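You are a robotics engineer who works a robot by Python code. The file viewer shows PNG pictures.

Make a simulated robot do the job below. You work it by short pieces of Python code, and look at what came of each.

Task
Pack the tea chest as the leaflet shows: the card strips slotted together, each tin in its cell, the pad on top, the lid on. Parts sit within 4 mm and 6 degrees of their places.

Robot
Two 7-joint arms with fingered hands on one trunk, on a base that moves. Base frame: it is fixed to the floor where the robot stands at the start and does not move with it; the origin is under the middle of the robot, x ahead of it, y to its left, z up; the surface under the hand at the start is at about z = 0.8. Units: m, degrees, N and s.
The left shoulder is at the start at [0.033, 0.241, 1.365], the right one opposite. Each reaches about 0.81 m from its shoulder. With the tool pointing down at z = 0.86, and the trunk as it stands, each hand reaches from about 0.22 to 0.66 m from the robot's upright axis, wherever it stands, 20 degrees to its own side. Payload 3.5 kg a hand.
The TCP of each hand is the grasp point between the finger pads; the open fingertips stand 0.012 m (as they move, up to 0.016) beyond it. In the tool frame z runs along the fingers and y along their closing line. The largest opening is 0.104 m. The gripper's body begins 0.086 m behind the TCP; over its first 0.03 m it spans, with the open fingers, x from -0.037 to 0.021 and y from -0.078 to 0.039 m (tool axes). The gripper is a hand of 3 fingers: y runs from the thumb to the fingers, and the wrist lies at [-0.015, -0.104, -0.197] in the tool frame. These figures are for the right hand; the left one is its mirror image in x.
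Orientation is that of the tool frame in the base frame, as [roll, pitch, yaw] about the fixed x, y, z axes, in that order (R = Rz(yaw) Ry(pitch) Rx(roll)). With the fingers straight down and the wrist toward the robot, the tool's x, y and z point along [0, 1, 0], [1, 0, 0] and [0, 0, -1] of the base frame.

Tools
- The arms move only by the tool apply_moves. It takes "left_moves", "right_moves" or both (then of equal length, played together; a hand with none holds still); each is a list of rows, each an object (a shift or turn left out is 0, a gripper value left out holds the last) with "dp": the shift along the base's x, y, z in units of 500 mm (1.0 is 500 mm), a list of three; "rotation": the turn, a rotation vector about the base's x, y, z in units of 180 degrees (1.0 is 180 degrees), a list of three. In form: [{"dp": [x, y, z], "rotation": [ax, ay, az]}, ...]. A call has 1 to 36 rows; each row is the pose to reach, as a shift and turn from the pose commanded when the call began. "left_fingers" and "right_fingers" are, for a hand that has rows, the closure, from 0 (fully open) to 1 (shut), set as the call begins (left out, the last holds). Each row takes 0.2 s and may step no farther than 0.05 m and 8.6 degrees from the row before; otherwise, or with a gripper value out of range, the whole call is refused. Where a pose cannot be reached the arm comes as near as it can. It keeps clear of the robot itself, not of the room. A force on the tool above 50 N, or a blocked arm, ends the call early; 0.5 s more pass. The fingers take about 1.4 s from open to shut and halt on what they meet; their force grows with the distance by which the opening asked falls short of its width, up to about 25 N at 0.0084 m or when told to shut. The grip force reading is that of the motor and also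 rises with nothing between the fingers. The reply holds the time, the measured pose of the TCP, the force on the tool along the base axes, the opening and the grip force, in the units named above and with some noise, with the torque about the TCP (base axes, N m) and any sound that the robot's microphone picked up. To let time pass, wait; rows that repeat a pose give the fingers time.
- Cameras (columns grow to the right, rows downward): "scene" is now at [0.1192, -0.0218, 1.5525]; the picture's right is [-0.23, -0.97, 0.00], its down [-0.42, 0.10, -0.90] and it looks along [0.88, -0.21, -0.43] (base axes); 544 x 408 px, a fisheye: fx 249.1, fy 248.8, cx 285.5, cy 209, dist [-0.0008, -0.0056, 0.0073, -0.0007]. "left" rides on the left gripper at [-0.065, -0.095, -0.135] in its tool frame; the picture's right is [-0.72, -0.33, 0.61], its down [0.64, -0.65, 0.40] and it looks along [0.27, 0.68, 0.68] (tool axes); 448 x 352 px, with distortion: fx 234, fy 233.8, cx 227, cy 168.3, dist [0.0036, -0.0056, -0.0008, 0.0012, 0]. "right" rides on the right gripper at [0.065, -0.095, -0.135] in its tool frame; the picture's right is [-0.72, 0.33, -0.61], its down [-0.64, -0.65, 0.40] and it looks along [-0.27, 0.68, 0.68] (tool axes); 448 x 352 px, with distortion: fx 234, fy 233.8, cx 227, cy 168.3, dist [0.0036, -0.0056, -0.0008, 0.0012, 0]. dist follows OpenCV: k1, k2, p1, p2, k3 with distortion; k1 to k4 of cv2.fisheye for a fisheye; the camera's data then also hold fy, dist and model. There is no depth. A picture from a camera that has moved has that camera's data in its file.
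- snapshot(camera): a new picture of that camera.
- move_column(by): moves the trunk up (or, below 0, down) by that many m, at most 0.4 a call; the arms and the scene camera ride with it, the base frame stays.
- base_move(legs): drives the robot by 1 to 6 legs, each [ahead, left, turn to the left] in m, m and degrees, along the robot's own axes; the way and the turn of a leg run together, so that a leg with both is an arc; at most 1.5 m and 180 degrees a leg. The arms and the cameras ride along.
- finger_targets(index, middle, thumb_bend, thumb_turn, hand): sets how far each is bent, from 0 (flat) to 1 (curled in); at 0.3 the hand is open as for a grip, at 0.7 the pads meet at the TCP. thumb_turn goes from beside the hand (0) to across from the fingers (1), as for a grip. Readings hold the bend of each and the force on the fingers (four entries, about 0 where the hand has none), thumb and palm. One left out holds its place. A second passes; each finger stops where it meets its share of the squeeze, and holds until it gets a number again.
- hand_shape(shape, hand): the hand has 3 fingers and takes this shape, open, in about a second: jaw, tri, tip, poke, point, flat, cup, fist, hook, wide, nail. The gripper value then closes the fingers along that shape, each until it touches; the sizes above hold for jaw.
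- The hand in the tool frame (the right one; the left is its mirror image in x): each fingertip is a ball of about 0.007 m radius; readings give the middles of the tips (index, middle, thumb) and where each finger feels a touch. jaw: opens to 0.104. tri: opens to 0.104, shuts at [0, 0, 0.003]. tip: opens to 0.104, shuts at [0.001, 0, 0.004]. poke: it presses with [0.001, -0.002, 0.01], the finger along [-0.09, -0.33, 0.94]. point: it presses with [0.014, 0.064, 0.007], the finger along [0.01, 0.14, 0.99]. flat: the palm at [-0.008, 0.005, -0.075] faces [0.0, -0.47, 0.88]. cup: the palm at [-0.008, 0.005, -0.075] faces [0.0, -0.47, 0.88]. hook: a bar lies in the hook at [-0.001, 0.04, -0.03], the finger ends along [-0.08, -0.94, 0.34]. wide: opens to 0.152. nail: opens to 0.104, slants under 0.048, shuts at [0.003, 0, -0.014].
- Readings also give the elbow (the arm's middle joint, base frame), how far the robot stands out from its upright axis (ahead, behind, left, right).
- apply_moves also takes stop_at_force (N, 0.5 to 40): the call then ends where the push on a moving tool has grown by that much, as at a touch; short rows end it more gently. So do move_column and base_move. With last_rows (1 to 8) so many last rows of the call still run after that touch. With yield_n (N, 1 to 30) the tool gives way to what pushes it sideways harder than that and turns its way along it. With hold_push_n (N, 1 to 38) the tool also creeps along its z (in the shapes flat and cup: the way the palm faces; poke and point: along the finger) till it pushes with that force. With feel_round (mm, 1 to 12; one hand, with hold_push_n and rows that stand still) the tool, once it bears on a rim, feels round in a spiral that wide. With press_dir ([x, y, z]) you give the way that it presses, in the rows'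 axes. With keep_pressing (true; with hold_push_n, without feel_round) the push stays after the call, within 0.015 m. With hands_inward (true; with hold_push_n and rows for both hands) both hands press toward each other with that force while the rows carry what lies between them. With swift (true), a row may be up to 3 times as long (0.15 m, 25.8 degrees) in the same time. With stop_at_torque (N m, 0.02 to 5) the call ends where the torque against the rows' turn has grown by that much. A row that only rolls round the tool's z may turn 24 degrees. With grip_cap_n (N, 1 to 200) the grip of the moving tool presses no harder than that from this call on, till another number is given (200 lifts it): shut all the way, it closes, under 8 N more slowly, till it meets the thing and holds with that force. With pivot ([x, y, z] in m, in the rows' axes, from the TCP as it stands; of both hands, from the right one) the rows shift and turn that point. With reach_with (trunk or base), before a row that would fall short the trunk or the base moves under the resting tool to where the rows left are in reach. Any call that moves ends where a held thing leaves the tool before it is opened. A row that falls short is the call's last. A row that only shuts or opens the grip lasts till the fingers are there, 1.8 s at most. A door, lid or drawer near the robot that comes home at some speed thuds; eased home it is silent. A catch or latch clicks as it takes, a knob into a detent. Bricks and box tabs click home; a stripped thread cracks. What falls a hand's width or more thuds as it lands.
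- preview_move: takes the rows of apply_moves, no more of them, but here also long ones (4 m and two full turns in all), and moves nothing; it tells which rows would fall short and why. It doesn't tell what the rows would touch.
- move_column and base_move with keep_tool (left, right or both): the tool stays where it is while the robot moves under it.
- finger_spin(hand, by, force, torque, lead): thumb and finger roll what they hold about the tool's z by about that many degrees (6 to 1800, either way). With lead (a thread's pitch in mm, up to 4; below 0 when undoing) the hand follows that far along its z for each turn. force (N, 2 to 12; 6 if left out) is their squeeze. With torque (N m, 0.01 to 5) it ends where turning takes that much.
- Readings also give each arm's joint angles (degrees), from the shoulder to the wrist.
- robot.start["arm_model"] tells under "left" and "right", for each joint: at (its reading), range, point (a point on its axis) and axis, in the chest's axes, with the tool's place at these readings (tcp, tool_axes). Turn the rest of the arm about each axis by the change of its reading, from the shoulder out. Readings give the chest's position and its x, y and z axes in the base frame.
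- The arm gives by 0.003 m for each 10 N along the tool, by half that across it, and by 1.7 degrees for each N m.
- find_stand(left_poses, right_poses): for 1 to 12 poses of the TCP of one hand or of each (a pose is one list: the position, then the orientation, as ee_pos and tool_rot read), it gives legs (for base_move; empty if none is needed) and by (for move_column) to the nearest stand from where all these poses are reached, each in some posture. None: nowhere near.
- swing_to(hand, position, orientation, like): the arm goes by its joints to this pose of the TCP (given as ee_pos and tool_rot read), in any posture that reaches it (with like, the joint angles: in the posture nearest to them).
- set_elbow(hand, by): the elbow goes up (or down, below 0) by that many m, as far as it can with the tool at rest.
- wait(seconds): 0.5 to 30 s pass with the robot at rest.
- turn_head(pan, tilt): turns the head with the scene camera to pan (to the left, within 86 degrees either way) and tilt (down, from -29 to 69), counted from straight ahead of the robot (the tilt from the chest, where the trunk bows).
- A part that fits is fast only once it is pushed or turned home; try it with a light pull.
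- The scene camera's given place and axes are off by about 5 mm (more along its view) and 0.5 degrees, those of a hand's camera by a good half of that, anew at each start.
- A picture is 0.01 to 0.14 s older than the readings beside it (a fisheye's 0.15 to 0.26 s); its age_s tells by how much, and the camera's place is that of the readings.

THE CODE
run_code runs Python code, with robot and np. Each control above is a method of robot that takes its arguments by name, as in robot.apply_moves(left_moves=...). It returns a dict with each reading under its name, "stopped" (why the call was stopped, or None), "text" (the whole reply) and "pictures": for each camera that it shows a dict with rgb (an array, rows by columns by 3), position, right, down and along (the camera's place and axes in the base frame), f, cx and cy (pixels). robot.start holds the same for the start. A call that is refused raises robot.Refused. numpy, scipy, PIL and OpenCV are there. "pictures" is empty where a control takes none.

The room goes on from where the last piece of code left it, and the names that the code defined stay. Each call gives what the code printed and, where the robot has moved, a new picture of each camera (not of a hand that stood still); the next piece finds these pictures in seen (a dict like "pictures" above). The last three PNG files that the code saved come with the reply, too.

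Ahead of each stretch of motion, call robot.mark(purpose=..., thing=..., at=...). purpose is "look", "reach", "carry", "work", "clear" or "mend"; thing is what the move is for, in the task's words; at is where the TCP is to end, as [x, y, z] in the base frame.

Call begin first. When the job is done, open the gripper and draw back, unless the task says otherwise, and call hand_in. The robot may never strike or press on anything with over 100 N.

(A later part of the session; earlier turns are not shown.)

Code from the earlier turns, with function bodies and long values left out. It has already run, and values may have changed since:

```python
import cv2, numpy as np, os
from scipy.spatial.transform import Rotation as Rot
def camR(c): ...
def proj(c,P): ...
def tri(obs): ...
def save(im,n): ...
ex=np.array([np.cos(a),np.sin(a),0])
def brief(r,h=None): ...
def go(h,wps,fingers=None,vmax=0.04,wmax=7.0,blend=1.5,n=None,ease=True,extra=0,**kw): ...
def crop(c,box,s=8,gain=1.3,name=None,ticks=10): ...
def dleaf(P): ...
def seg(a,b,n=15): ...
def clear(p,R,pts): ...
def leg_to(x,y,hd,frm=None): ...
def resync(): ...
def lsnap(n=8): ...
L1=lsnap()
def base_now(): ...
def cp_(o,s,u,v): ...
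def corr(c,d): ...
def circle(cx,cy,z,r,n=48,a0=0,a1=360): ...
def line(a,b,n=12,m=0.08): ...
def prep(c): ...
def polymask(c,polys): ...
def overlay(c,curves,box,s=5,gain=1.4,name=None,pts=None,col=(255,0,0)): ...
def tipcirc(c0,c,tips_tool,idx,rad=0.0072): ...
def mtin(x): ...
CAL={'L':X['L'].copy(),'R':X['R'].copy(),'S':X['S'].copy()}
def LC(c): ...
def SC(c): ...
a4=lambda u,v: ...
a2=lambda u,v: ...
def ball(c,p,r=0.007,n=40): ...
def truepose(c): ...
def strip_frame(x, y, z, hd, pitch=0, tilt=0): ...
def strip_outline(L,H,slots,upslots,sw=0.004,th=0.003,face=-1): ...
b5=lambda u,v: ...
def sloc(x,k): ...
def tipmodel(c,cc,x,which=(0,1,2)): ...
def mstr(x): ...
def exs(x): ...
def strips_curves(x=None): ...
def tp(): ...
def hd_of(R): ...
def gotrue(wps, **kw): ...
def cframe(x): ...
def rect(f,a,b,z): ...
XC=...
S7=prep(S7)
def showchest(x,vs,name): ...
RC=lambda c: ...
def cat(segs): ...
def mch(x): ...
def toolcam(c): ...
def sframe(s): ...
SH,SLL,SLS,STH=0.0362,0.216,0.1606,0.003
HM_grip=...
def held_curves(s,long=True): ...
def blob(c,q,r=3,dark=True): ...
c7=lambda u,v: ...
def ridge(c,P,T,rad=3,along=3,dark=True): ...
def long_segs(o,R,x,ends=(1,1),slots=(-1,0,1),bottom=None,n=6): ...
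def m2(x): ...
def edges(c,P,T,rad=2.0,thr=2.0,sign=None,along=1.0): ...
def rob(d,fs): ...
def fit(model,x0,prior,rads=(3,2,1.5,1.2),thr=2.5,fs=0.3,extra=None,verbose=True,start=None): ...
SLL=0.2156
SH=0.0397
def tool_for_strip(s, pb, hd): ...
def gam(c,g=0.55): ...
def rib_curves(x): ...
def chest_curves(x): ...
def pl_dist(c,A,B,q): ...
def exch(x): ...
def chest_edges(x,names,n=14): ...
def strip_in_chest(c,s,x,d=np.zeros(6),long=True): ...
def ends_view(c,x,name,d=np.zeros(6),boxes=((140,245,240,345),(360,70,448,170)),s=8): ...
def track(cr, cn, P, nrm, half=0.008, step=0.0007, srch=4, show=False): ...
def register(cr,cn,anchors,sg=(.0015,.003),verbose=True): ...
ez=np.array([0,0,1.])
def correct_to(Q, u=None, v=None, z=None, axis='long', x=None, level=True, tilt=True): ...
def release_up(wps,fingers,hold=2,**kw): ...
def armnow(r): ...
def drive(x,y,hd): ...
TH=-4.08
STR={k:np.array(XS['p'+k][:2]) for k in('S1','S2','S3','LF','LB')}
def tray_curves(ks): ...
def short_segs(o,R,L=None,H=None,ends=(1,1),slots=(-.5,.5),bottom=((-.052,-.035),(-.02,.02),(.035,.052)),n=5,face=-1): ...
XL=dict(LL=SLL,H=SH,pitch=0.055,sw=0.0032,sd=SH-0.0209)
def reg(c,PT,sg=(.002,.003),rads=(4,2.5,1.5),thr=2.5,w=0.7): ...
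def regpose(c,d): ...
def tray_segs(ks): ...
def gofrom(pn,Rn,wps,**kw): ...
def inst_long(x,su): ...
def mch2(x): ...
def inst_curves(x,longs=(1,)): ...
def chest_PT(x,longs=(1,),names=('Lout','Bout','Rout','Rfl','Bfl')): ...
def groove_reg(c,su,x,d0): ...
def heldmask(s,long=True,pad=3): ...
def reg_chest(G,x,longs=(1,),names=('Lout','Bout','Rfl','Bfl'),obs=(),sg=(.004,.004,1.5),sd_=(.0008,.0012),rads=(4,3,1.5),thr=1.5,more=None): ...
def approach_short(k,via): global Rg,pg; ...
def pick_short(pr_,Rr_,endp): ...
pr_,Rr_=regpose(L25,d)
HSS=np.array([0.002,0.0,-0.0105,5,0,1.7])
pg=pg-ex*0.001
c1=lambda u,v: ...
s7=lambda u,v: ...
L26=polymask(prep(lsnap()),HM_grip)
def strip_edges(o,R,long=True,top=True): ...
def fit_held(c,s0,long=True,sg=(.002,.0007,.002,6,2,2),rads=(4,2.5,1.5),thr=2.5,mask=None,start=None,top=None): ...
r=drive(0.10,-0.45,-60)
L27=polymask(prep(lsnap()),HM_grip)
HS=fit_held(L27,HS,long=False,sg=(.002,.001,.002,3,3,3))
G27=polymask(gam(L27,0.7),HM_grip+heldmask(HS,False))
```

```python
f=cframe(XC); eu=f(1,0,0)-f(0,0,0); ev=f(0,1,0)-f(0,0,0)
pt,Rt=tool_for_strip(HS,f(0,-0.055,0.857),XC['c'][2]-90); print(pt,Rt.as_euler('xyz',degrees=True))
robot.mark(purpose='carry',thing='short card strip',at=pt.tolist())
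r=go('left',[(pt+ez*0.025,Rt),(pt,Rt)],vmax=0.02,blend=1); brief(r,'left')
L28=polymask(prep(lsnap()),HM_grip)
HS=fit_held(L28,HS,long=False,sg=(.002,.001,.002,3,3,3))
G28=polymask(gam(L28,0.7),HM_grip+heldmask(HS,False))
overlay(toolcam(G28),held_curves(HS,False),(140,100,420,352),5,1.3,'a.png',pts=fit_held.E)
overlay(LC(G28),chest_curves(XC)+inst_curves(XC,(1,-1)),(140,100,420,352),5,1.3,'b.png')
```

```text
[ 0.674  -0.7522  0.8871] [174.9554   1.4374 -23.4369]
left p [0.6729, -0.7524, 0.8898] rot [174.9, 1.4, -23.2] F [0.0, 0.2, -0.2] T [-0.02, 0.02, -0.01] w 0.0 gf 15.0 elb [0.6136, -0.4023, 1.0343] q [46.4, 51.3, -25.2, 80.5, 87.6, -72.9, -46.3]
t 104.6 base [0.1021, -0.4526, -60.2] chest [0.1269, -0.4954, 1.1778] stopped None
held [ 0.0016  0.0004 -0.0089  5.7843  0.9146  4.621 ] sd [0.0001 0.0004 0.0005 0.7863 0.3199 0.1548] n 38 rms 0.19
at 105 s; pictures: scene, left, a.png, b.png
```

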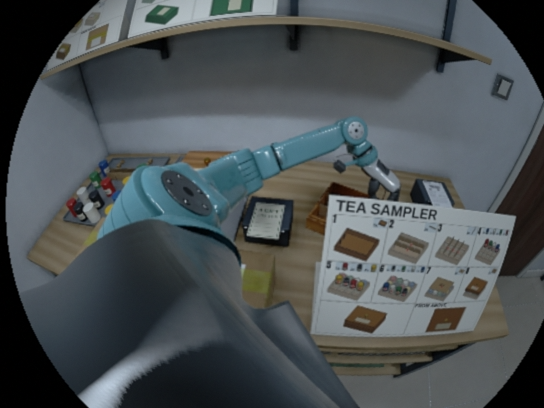

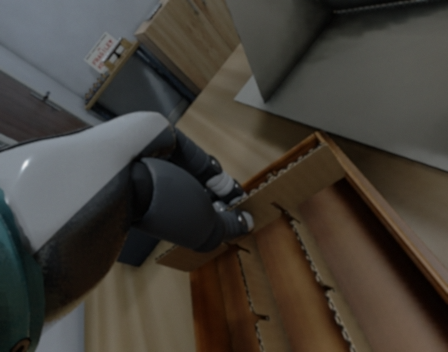

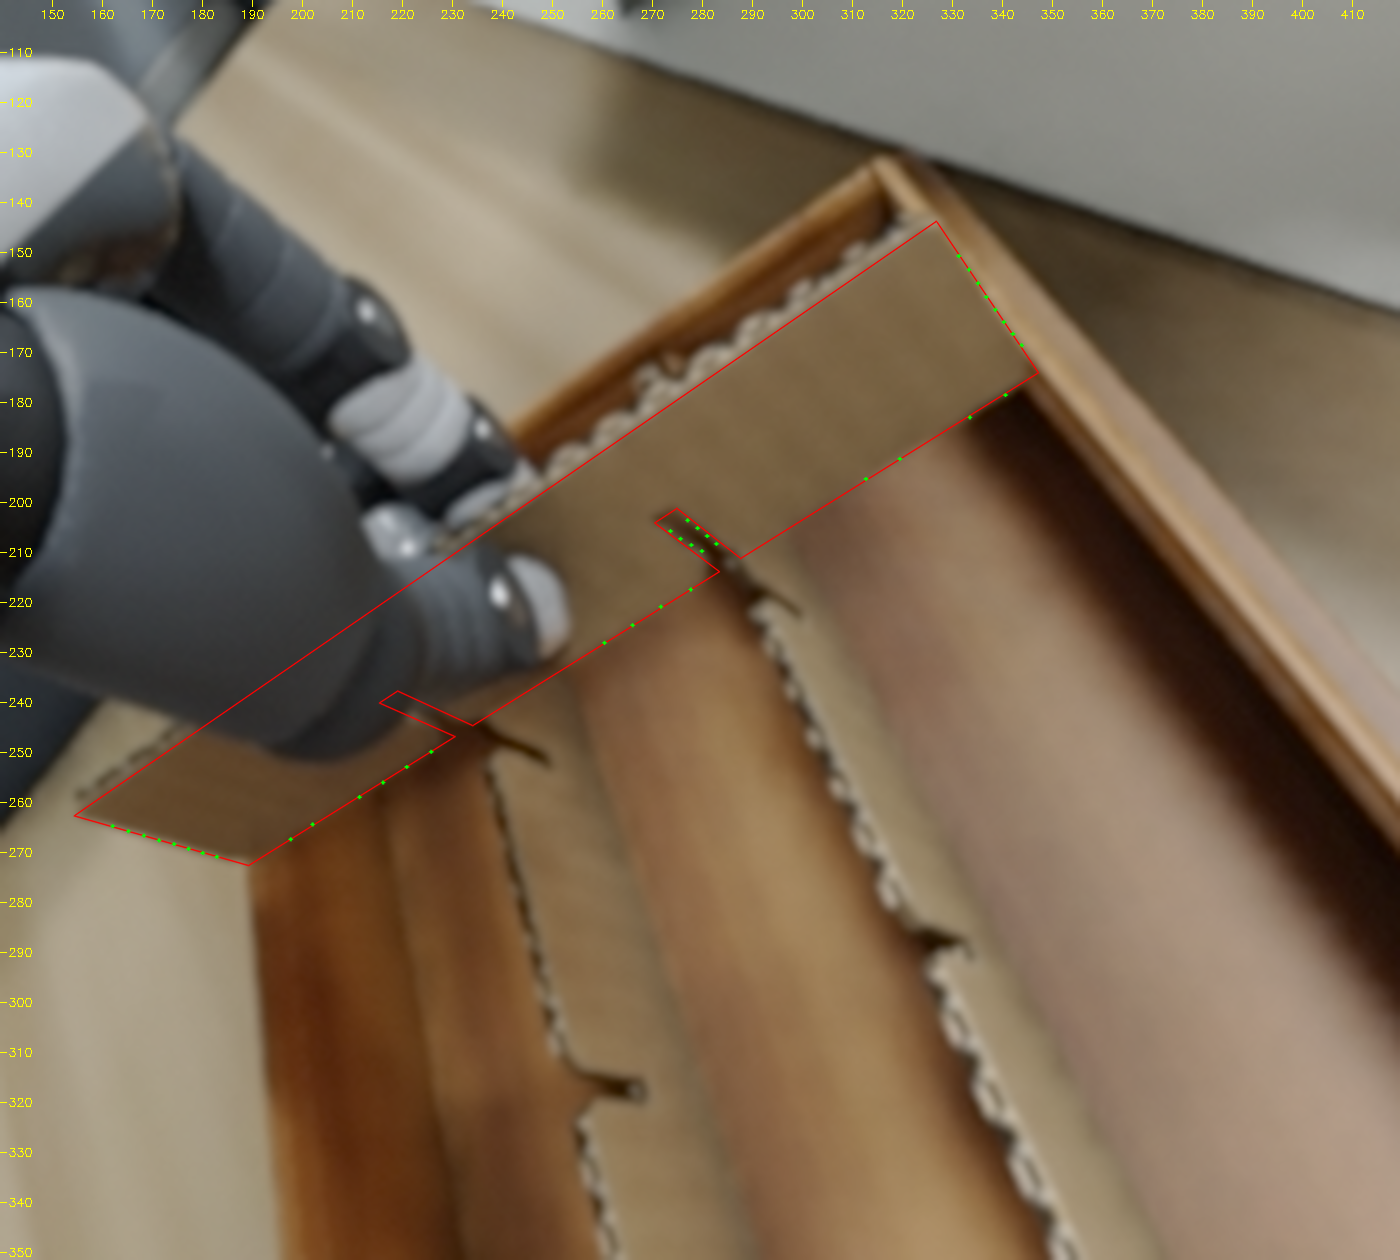

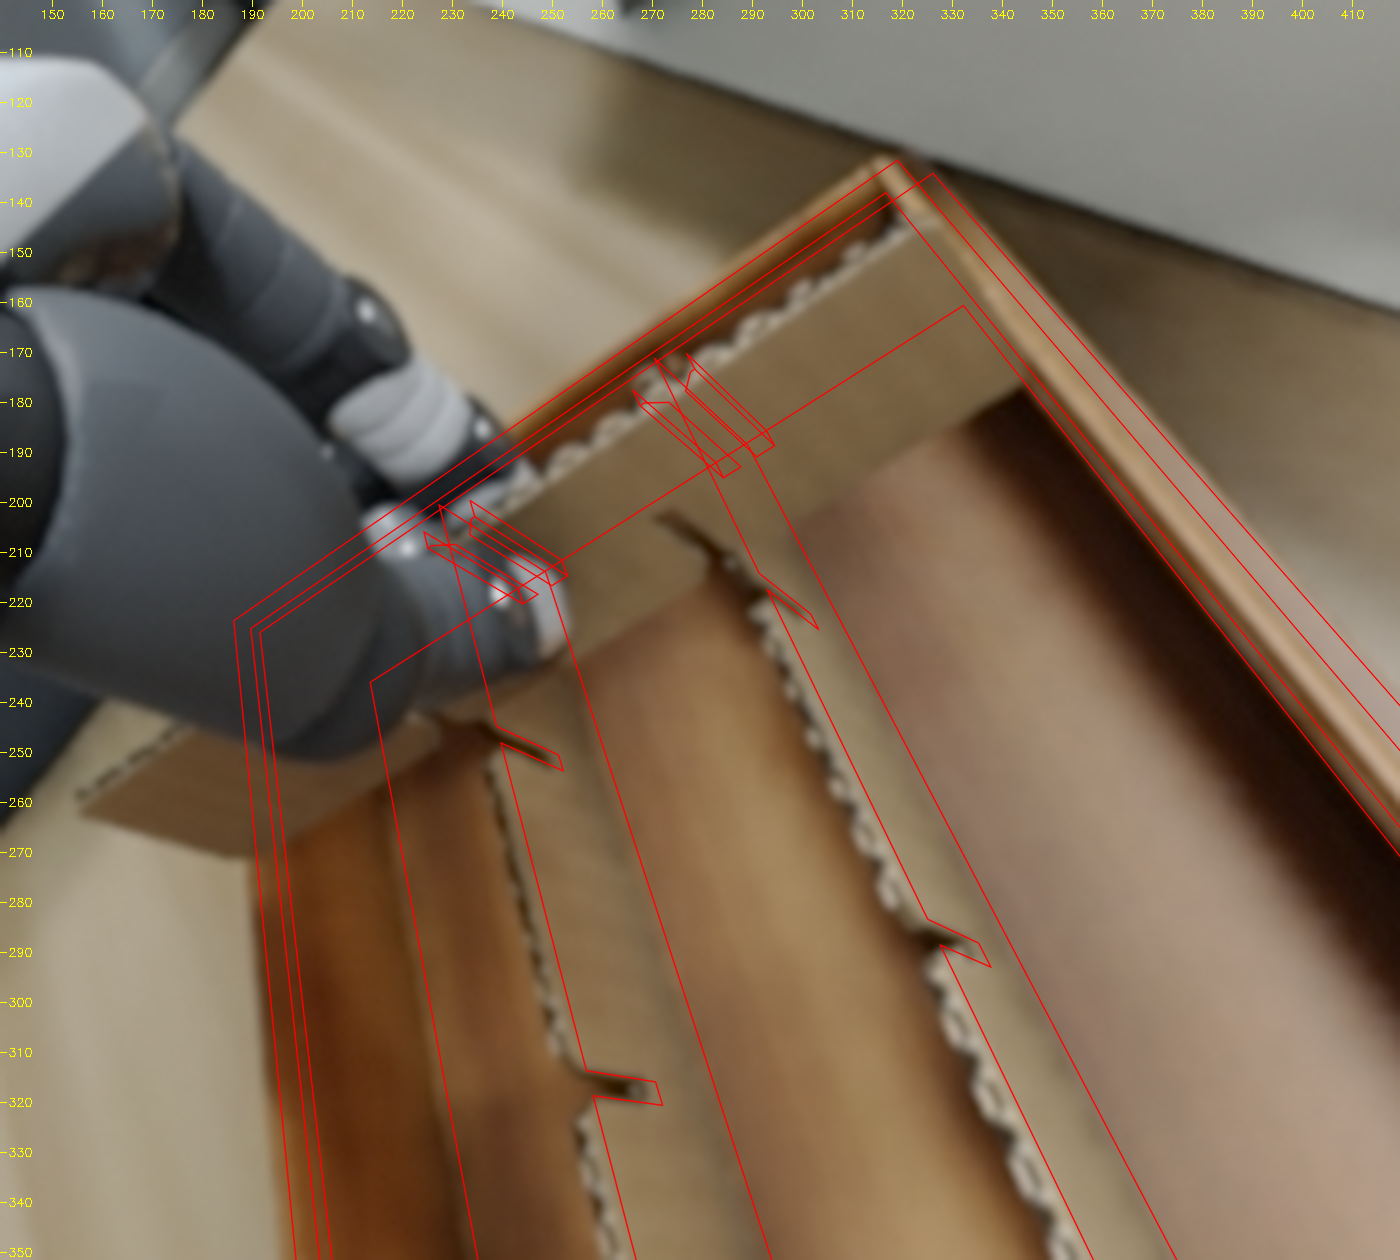

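```python
import inspect
print(type(L28),L28.keys()); print(G28.keys())
g=corr(gam(L28),CAL['L'])
overlay(g,chest_curves(XC)+inst_curves(XC,(1,-1)),(0,0,448,352),3,1.1,'o1.png')
crop(g,(0,0,448,352),3,1.1,'o2.png')
```

```text
<class 'dict'> dict_keys(['position', 'right', 'down', 'along', 'f', 'cx', 'cy', 'fy', 'dist', 'model', 'age_s', 'rgb', 'flt', 'tcp', 'rd', 'spl', 'mask'])
dict_keys(['position', 'right', 'down', 'along', 'f', 'cx', 'cy', 'fy', 'dist', 'model', 'age_s', 'rgb', 'flt', 'tcp', 'rd', 'mask', 'spl'])
at 105 s; pictures: o1.png, o2.png
```

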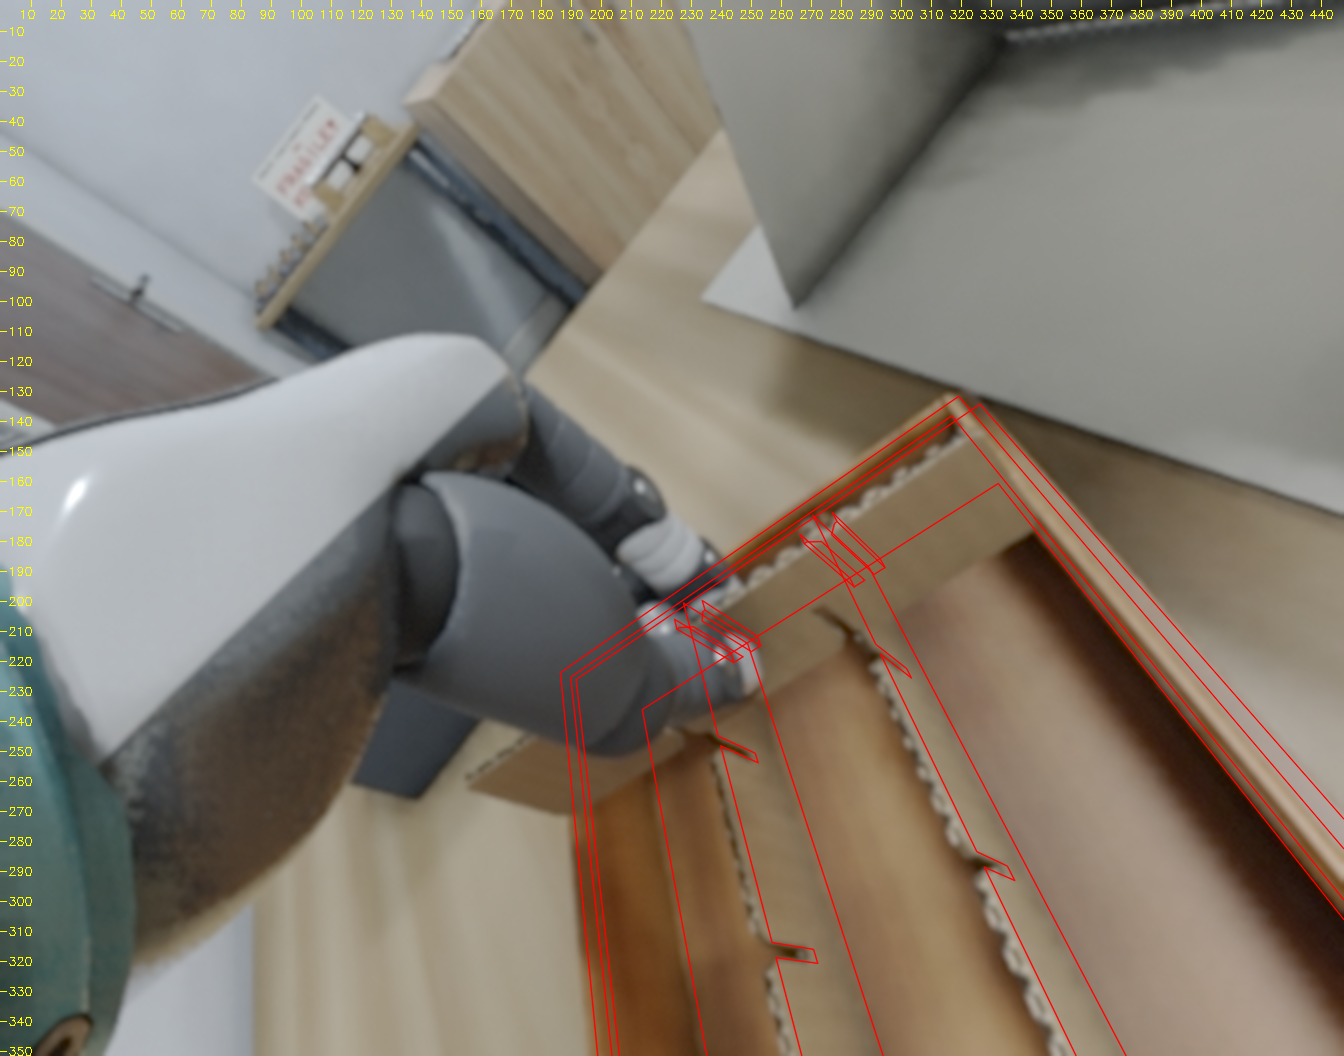

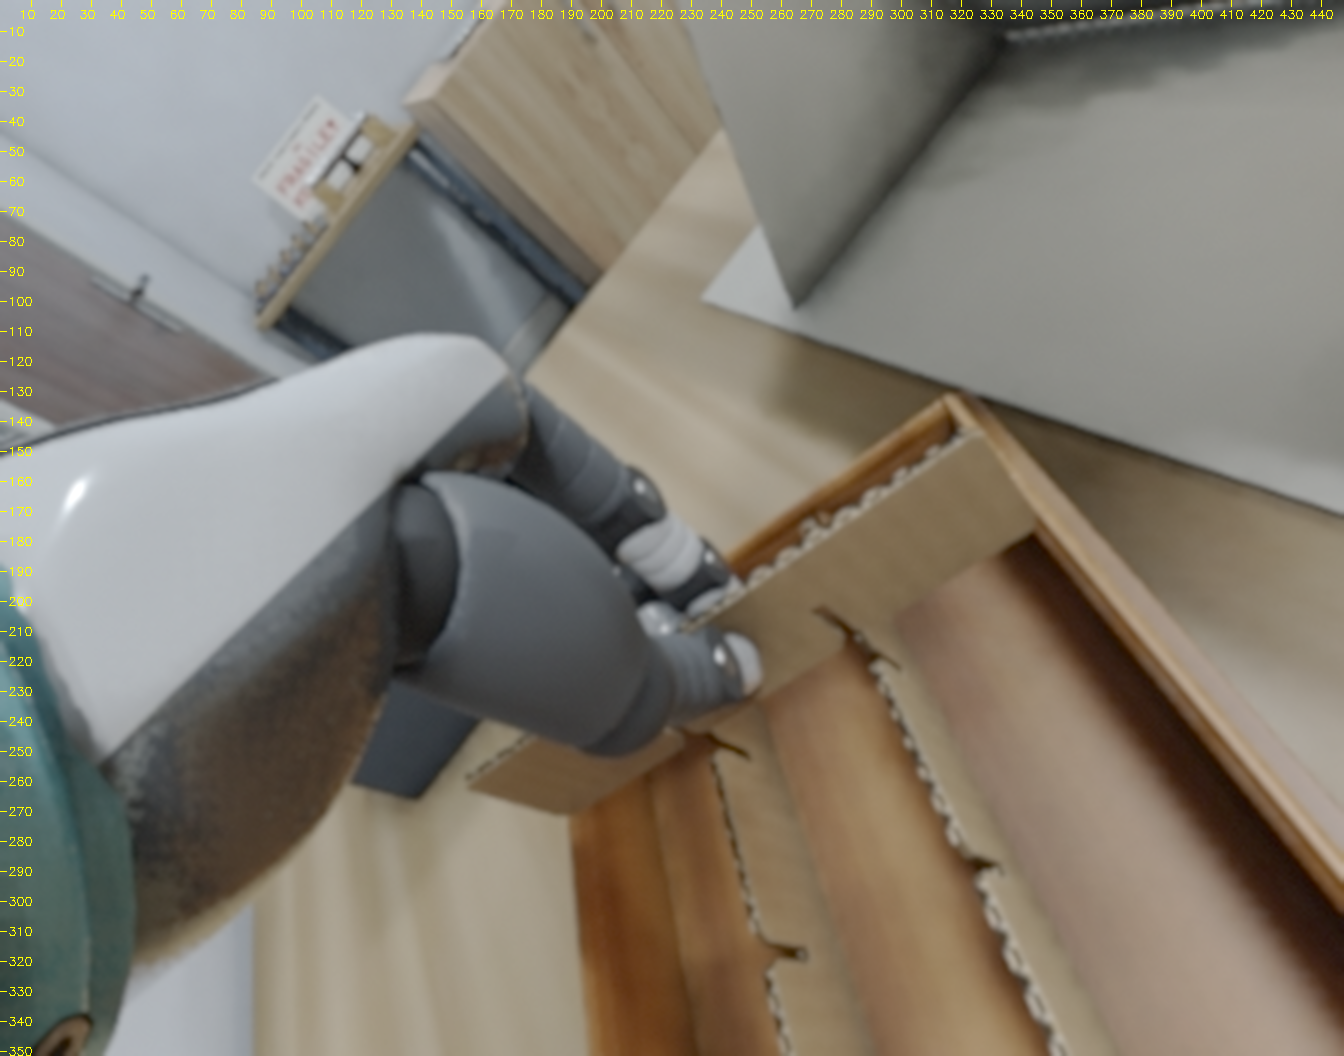

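```python
g=corr(gam(L28),CAL['L'])
crop(g,(205,190,325,280),10,1.3,'o1.png')
crop(g,(280,120,380,220),10,1.3,'o2.png')
crop(g,(235,262,355,352),10,1.3,'o3.png')
print(XL,STH)
```

```text
{'LL': 0.2156, 'H': 0.0397, 'pitch': 0.055, 'sw': 0.0032, 'sd': 0.0188} 0.003
at 105 s; pictures: o1.png, o2.png, o3.png
```

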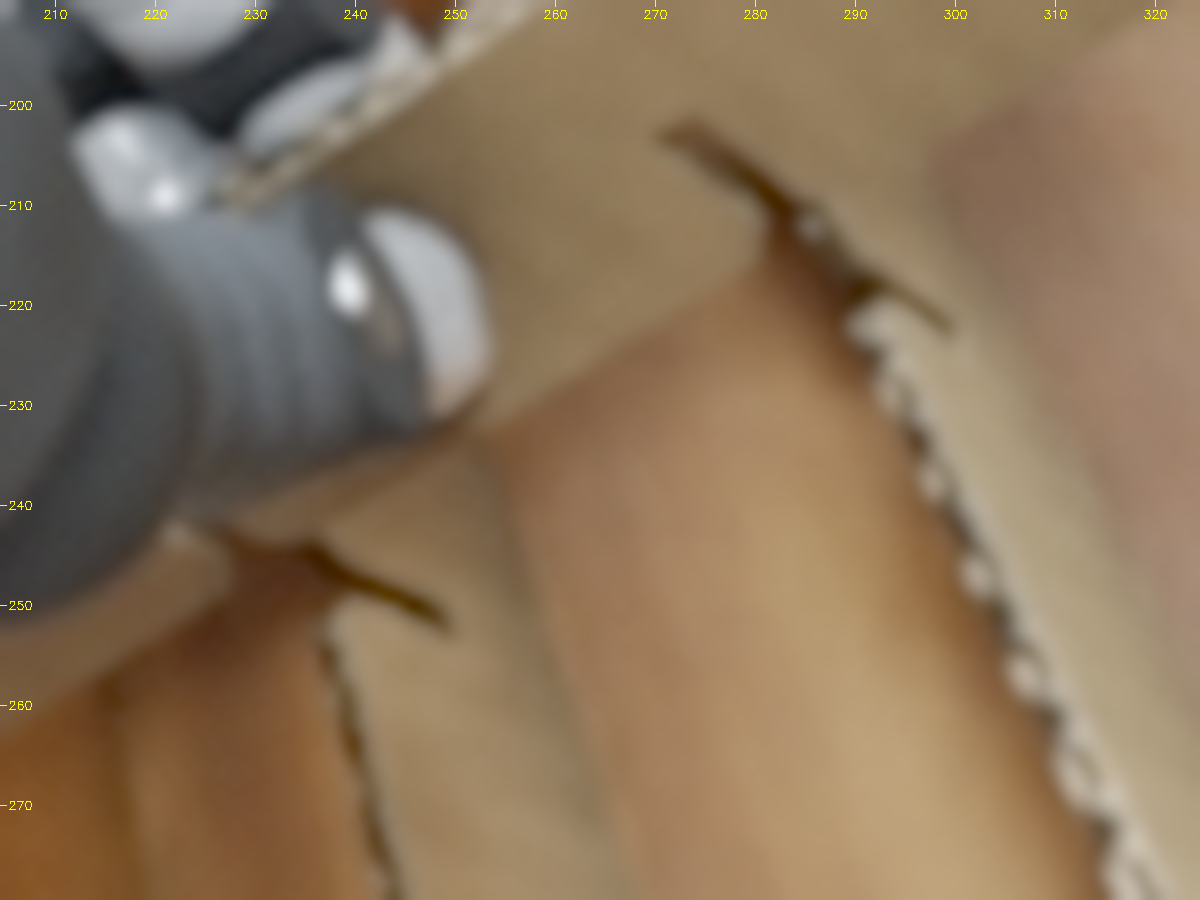

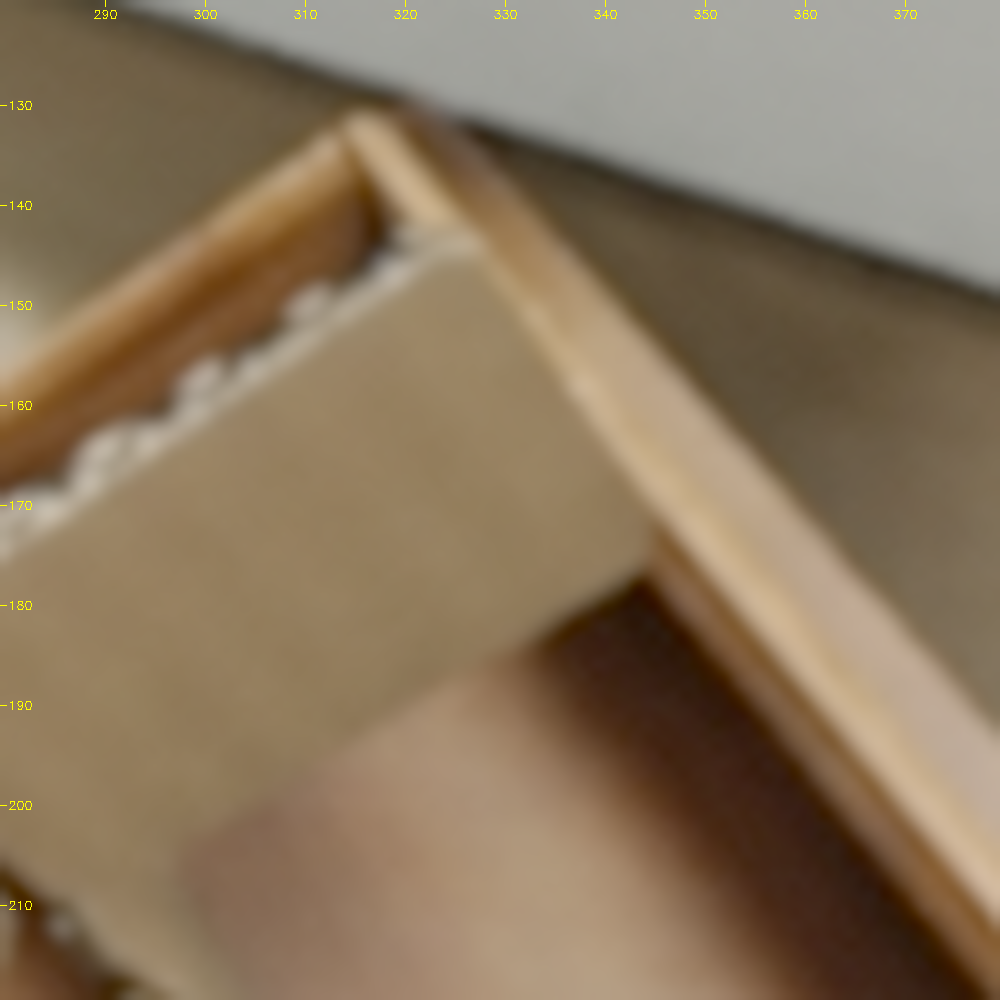

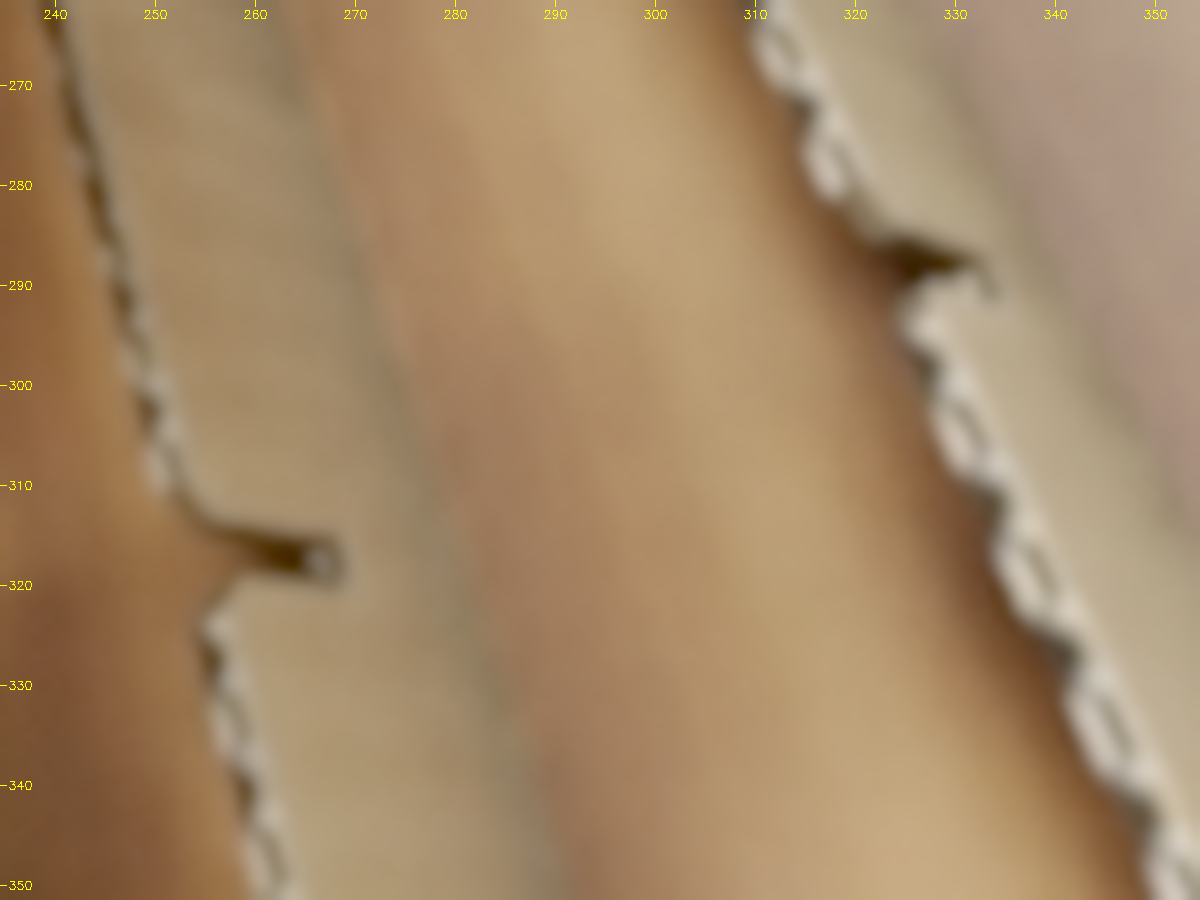

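```python
def seg_in(x,name,t0,t1,n=12):
    f=cframe(x); a,b=x['ai'],x['bi']; side,kind=name[0],name[1:]
    off,z={'in':(0,x['zt']),'out':(x['tl'],x['zt']),'sh':(x['tw'],x['zs']),'bot':(x['tw'],x['z0']),'fl':(0,x['zf'])}[kind]
    A,B=a+off,b+off
    p0,p1={'B':((A,t0),(A,t1)),'F':((-A,t0),(-A,t1)),'L':((t0,B),(t1,B)),'R':((t0,-B),(t1,-B))}[side]
    return line(f(*p0,z),f(*p1,z),n,0)
def PT_short(x,vs=(-1,0)):
    segs=[seg_in(x,'Bout',-0.03,0.015),seg_in(x,'Bfl',-0.045,0.02),seg_in(x,'Rout',-0.075,-0.01),seg_in(x,'Fin',-0.04,0.03)]
    for su in(1,-1):
        o,R=inst_long(x,su); segs+=long_segs(o,R,XL,(0,0),vs if su>0 else (),[(-.045,0.02)])
    return cat(segs)
G=polymask(gam(L28),HM_grip+heldmask(HS,False))
d=reg(G,PT_short(XC),sg=(.002,.003),rads=(4,3,2,1.5),thr=1.5); print(d)
g=corr(G,CAL['L']+d)
overlay(g,chest_curves(XC)+inst_curves(XC,(1,-1))+held_curves(g,HS,False) if False else chest_curves(XC)+inst_curves(XC,(1,-1)),(170,120,448,352),5,1.2,'o1.png',pts=reg.E)
print(strip_in_chest(L28,HS,XC,d,long=False).round(4))
print(strip_in_chest(L28,HS,XC,long=False).round(4))
```

```text
n 67 med|r| 0.37 cost 42.0
[-0.0009  0.0026  0.0023  0.0066  0.0043 -0.0097]
[[ 0.0811 -0.0556  0.8548]
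 [-0.0794 -0.0582  0.8577]
 [ 0.0818 -0.0559  0.8945]
 [-0.0787 -0.0585  0.8974]]
[[ 0.08   -0.0546  0.8581]
 [-0.0805 -0.0573  0.8591]
 [ 0.0803 -0.0551  0.8978]
 [-0.0803 -0.0578  0.8988]]
at 105 s; pictures: o1.png
```

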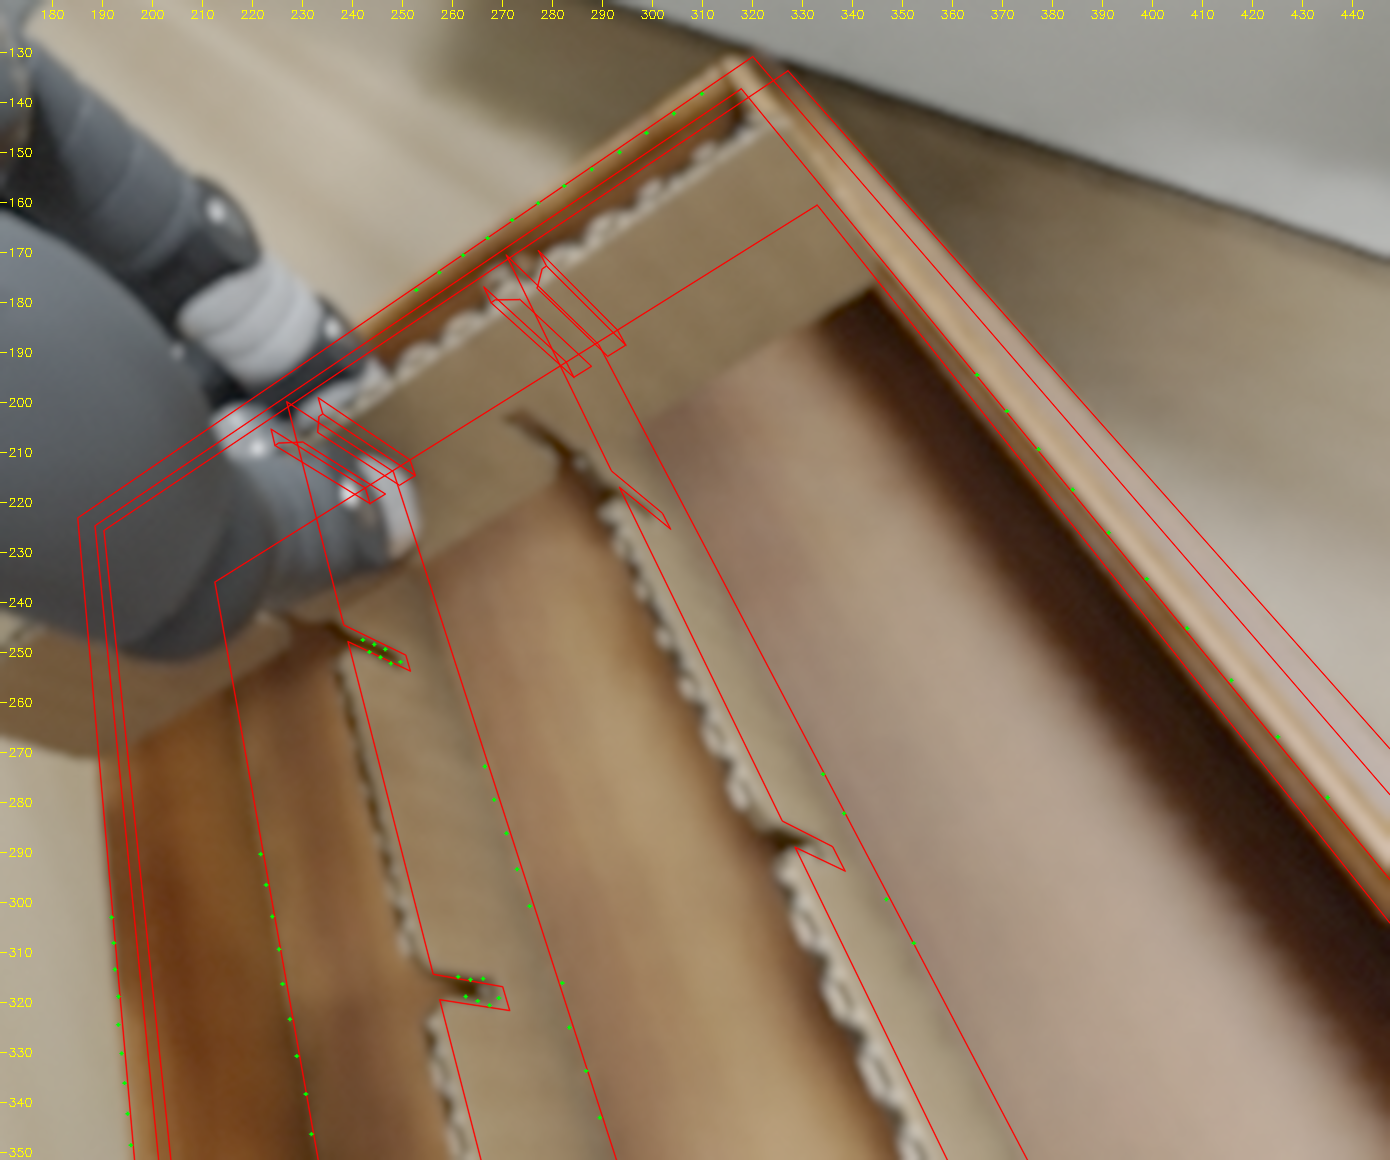

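```python
import matplotlib
```

```text
Traceback (most recent call last):
  File "code77", line 1, in <module>
    import matplotlib
ModuleNotFoundError: No module named 'matplotlib'
at 105 s; pictures: none, as the robot has not moved
```

```python
f=cframe(XC); g=corr(gam(L28),CAL['L'])
Rc=Rot.from_euler('z',XC['c'][2],degrees=True); o0=np.r_[XC['c'][:2],0]
print('cam in chest',Rc.inv().apply(g['position']-o0))
def chest_ortho(g,z,ur,vr,res=0.00015,gain=1.2):
    f=cframe(XC); us=np.arange(ur[1],ur[0],-res); vs=np.arange(vr[1],vr[0],-res)
    U,V=np.meshgrid(us,vs,indexing='ij'); P=f(0,0,z)+U[...,None]*(f(1,0,0)-f(0,0,0))+V[...,None]*(f(0,1,0)-f(0,0,0))
    q=np.nan_to_num(proj(g,P.reshape(-1,3)),nan=-10).reshape(*U.shape,2).astype(np.float32)
    im=np.clip(cv2.remap(g['flt'].astype(np.float32),q[...,0],q[...,1],cv2.INTER_LANCZOS4)*gain,0,255).astype(np.uint8)
    for u in np.arange(np.ceil(ur[0]*200)/200,ur[1],0.005):
        y=int((ur[1]-u)/res); cv2.line(im,(0,y),(10,y),(255,255,0),1); cv2.line(im,(im.shape[1]-10,y),(im.shape[1],y),(255,255,0),1); cv2.putText(im,'%.0f'%(u*1e3),(12,y+4),0,0.4,(255,255,0),1)
    for v in np.arange(np.ceil(vr[0]*100)/100,vr[1],0.01):
        x=int((vr[1]-v)/res); cv2.line(im,(x,0),(x,10),(255,255,0),1); cv2.putText(im,'%.0f'%(v*1e3),(x-10,22),0,0.4,(255,255,0),1)
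    return im
save(chest_ortho(g,0.8495,(-0.1,0.1),(-0.125,0.05)),'o1.png')
```

```text
cam in chest [-0.0718  0.0432  1.0184]
at 105 s; pictures: o1.png
```

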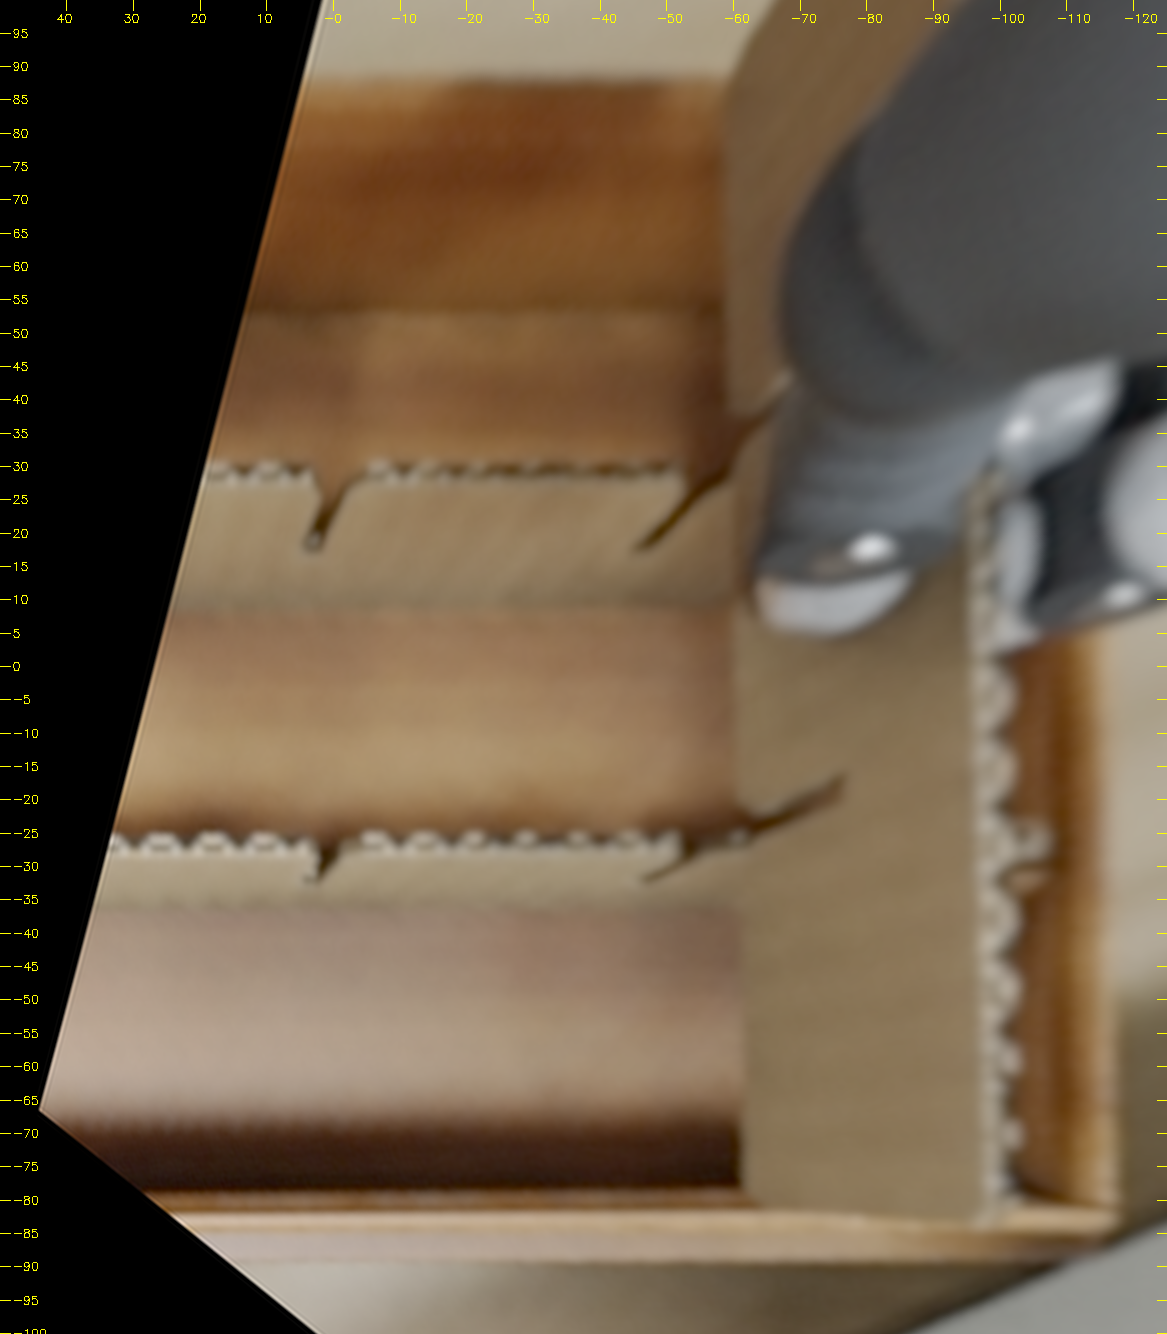

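```python
def PT_short(x,vs=(-1,0),v0=-0.045):
    f=cframe(x)
    segs=[seg_in(x,'Bout',v0-0.005,v0+0.045),seg_in(x,'Bfl',v0,v0+0.055),seg_in(x,'Rout',-0.075,-0.01),seg_in(x,'Ffl',v0-0.005,v0+0.065),seg_in(x,'Fsh',v0,v0+0.055,6)]
    for su in(1,-1):
        o,R=inst_long(x,su); segs+=long_segs(o,R,XL,(0,0),vs if su>0 else (),[(v0,v0+0.06)])
        for a,b in((v0,v0+0.035),(v0+0.055,v0+0.065)):
            segs.append(line(o+R.apply([-STH/2,a,0]),o+R.apply([-STH/2,b,0]),8,0))
    return cat(segs)
def regs(c,PT,start,sg=(.002,.002),rads=(1.5,1.2,1),thr=1.5,w=0.7):
    X_,sd,E,rr=fit(lambda x:[(corr(c,CAL['L']+x['d']),*PT,w)],dict(d=np.zeros(6)),dict(d=[sg[0]]*3+[sg[1]]*3),rads=rads,thr=thr,fs=0.4,start=dict(d=np.array(start,float)))
    reg.E=E[0][0][E[0][2]]; print('sd',sd['d']); return X_['d']
g=corr(gam(L28),CAL['L'])
st=np.r_[camR(g).T@Rc.apply([-0.0005,0,-0.0024]),0,0,0]
d=regs(G,PT_short(XC),st); print(d, Rc.inv().apply(camR(g)@d[:3]),np.degrees(Rc.inv().apply(camR(g)@d[3:])))
g=corr(G,CAL['L']+d)
overlay(g,chest_curves(XC)[:4]+inst_curves(XC,(1,-1)),(170,120,448,352),5,1.2,'o1.png',pts=reg.E)
Q=strip_in_chest(L28,HS,XC,d,long=False); print(Q.round(4))
tc=toolcam(gam(L28))
a=overlay(tc,held_curves(HS,False),(260,130,360,230),7,1.3); b=overlay(tc,held_curves(HS,False),(145,200,245,300),7,1.3); save(np.hstack([b,a]),'o2.png')
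```

```text
n 93 med|r| 0.261 cost 35.2
sd [0.0003 0.0004 0.0002 0.0018 0.0014 0.0012]
[ 0.0028  0.0008  0.0014 -0.0002 -0.0023  0.0047] [-0.0012  0.0001 -0.003 ] [ 0.021  -0.2843 -0.095 ]
[[ 0.0795 -0.0547  0.8558]
 [-0.0811 -0.0571  0.856 ]
 [ 0.0796 -0.0552  0.8955]
 [-0.081  -0.0576  0.8957]]
at 105 s; pictures: o1.png, o2.png
```

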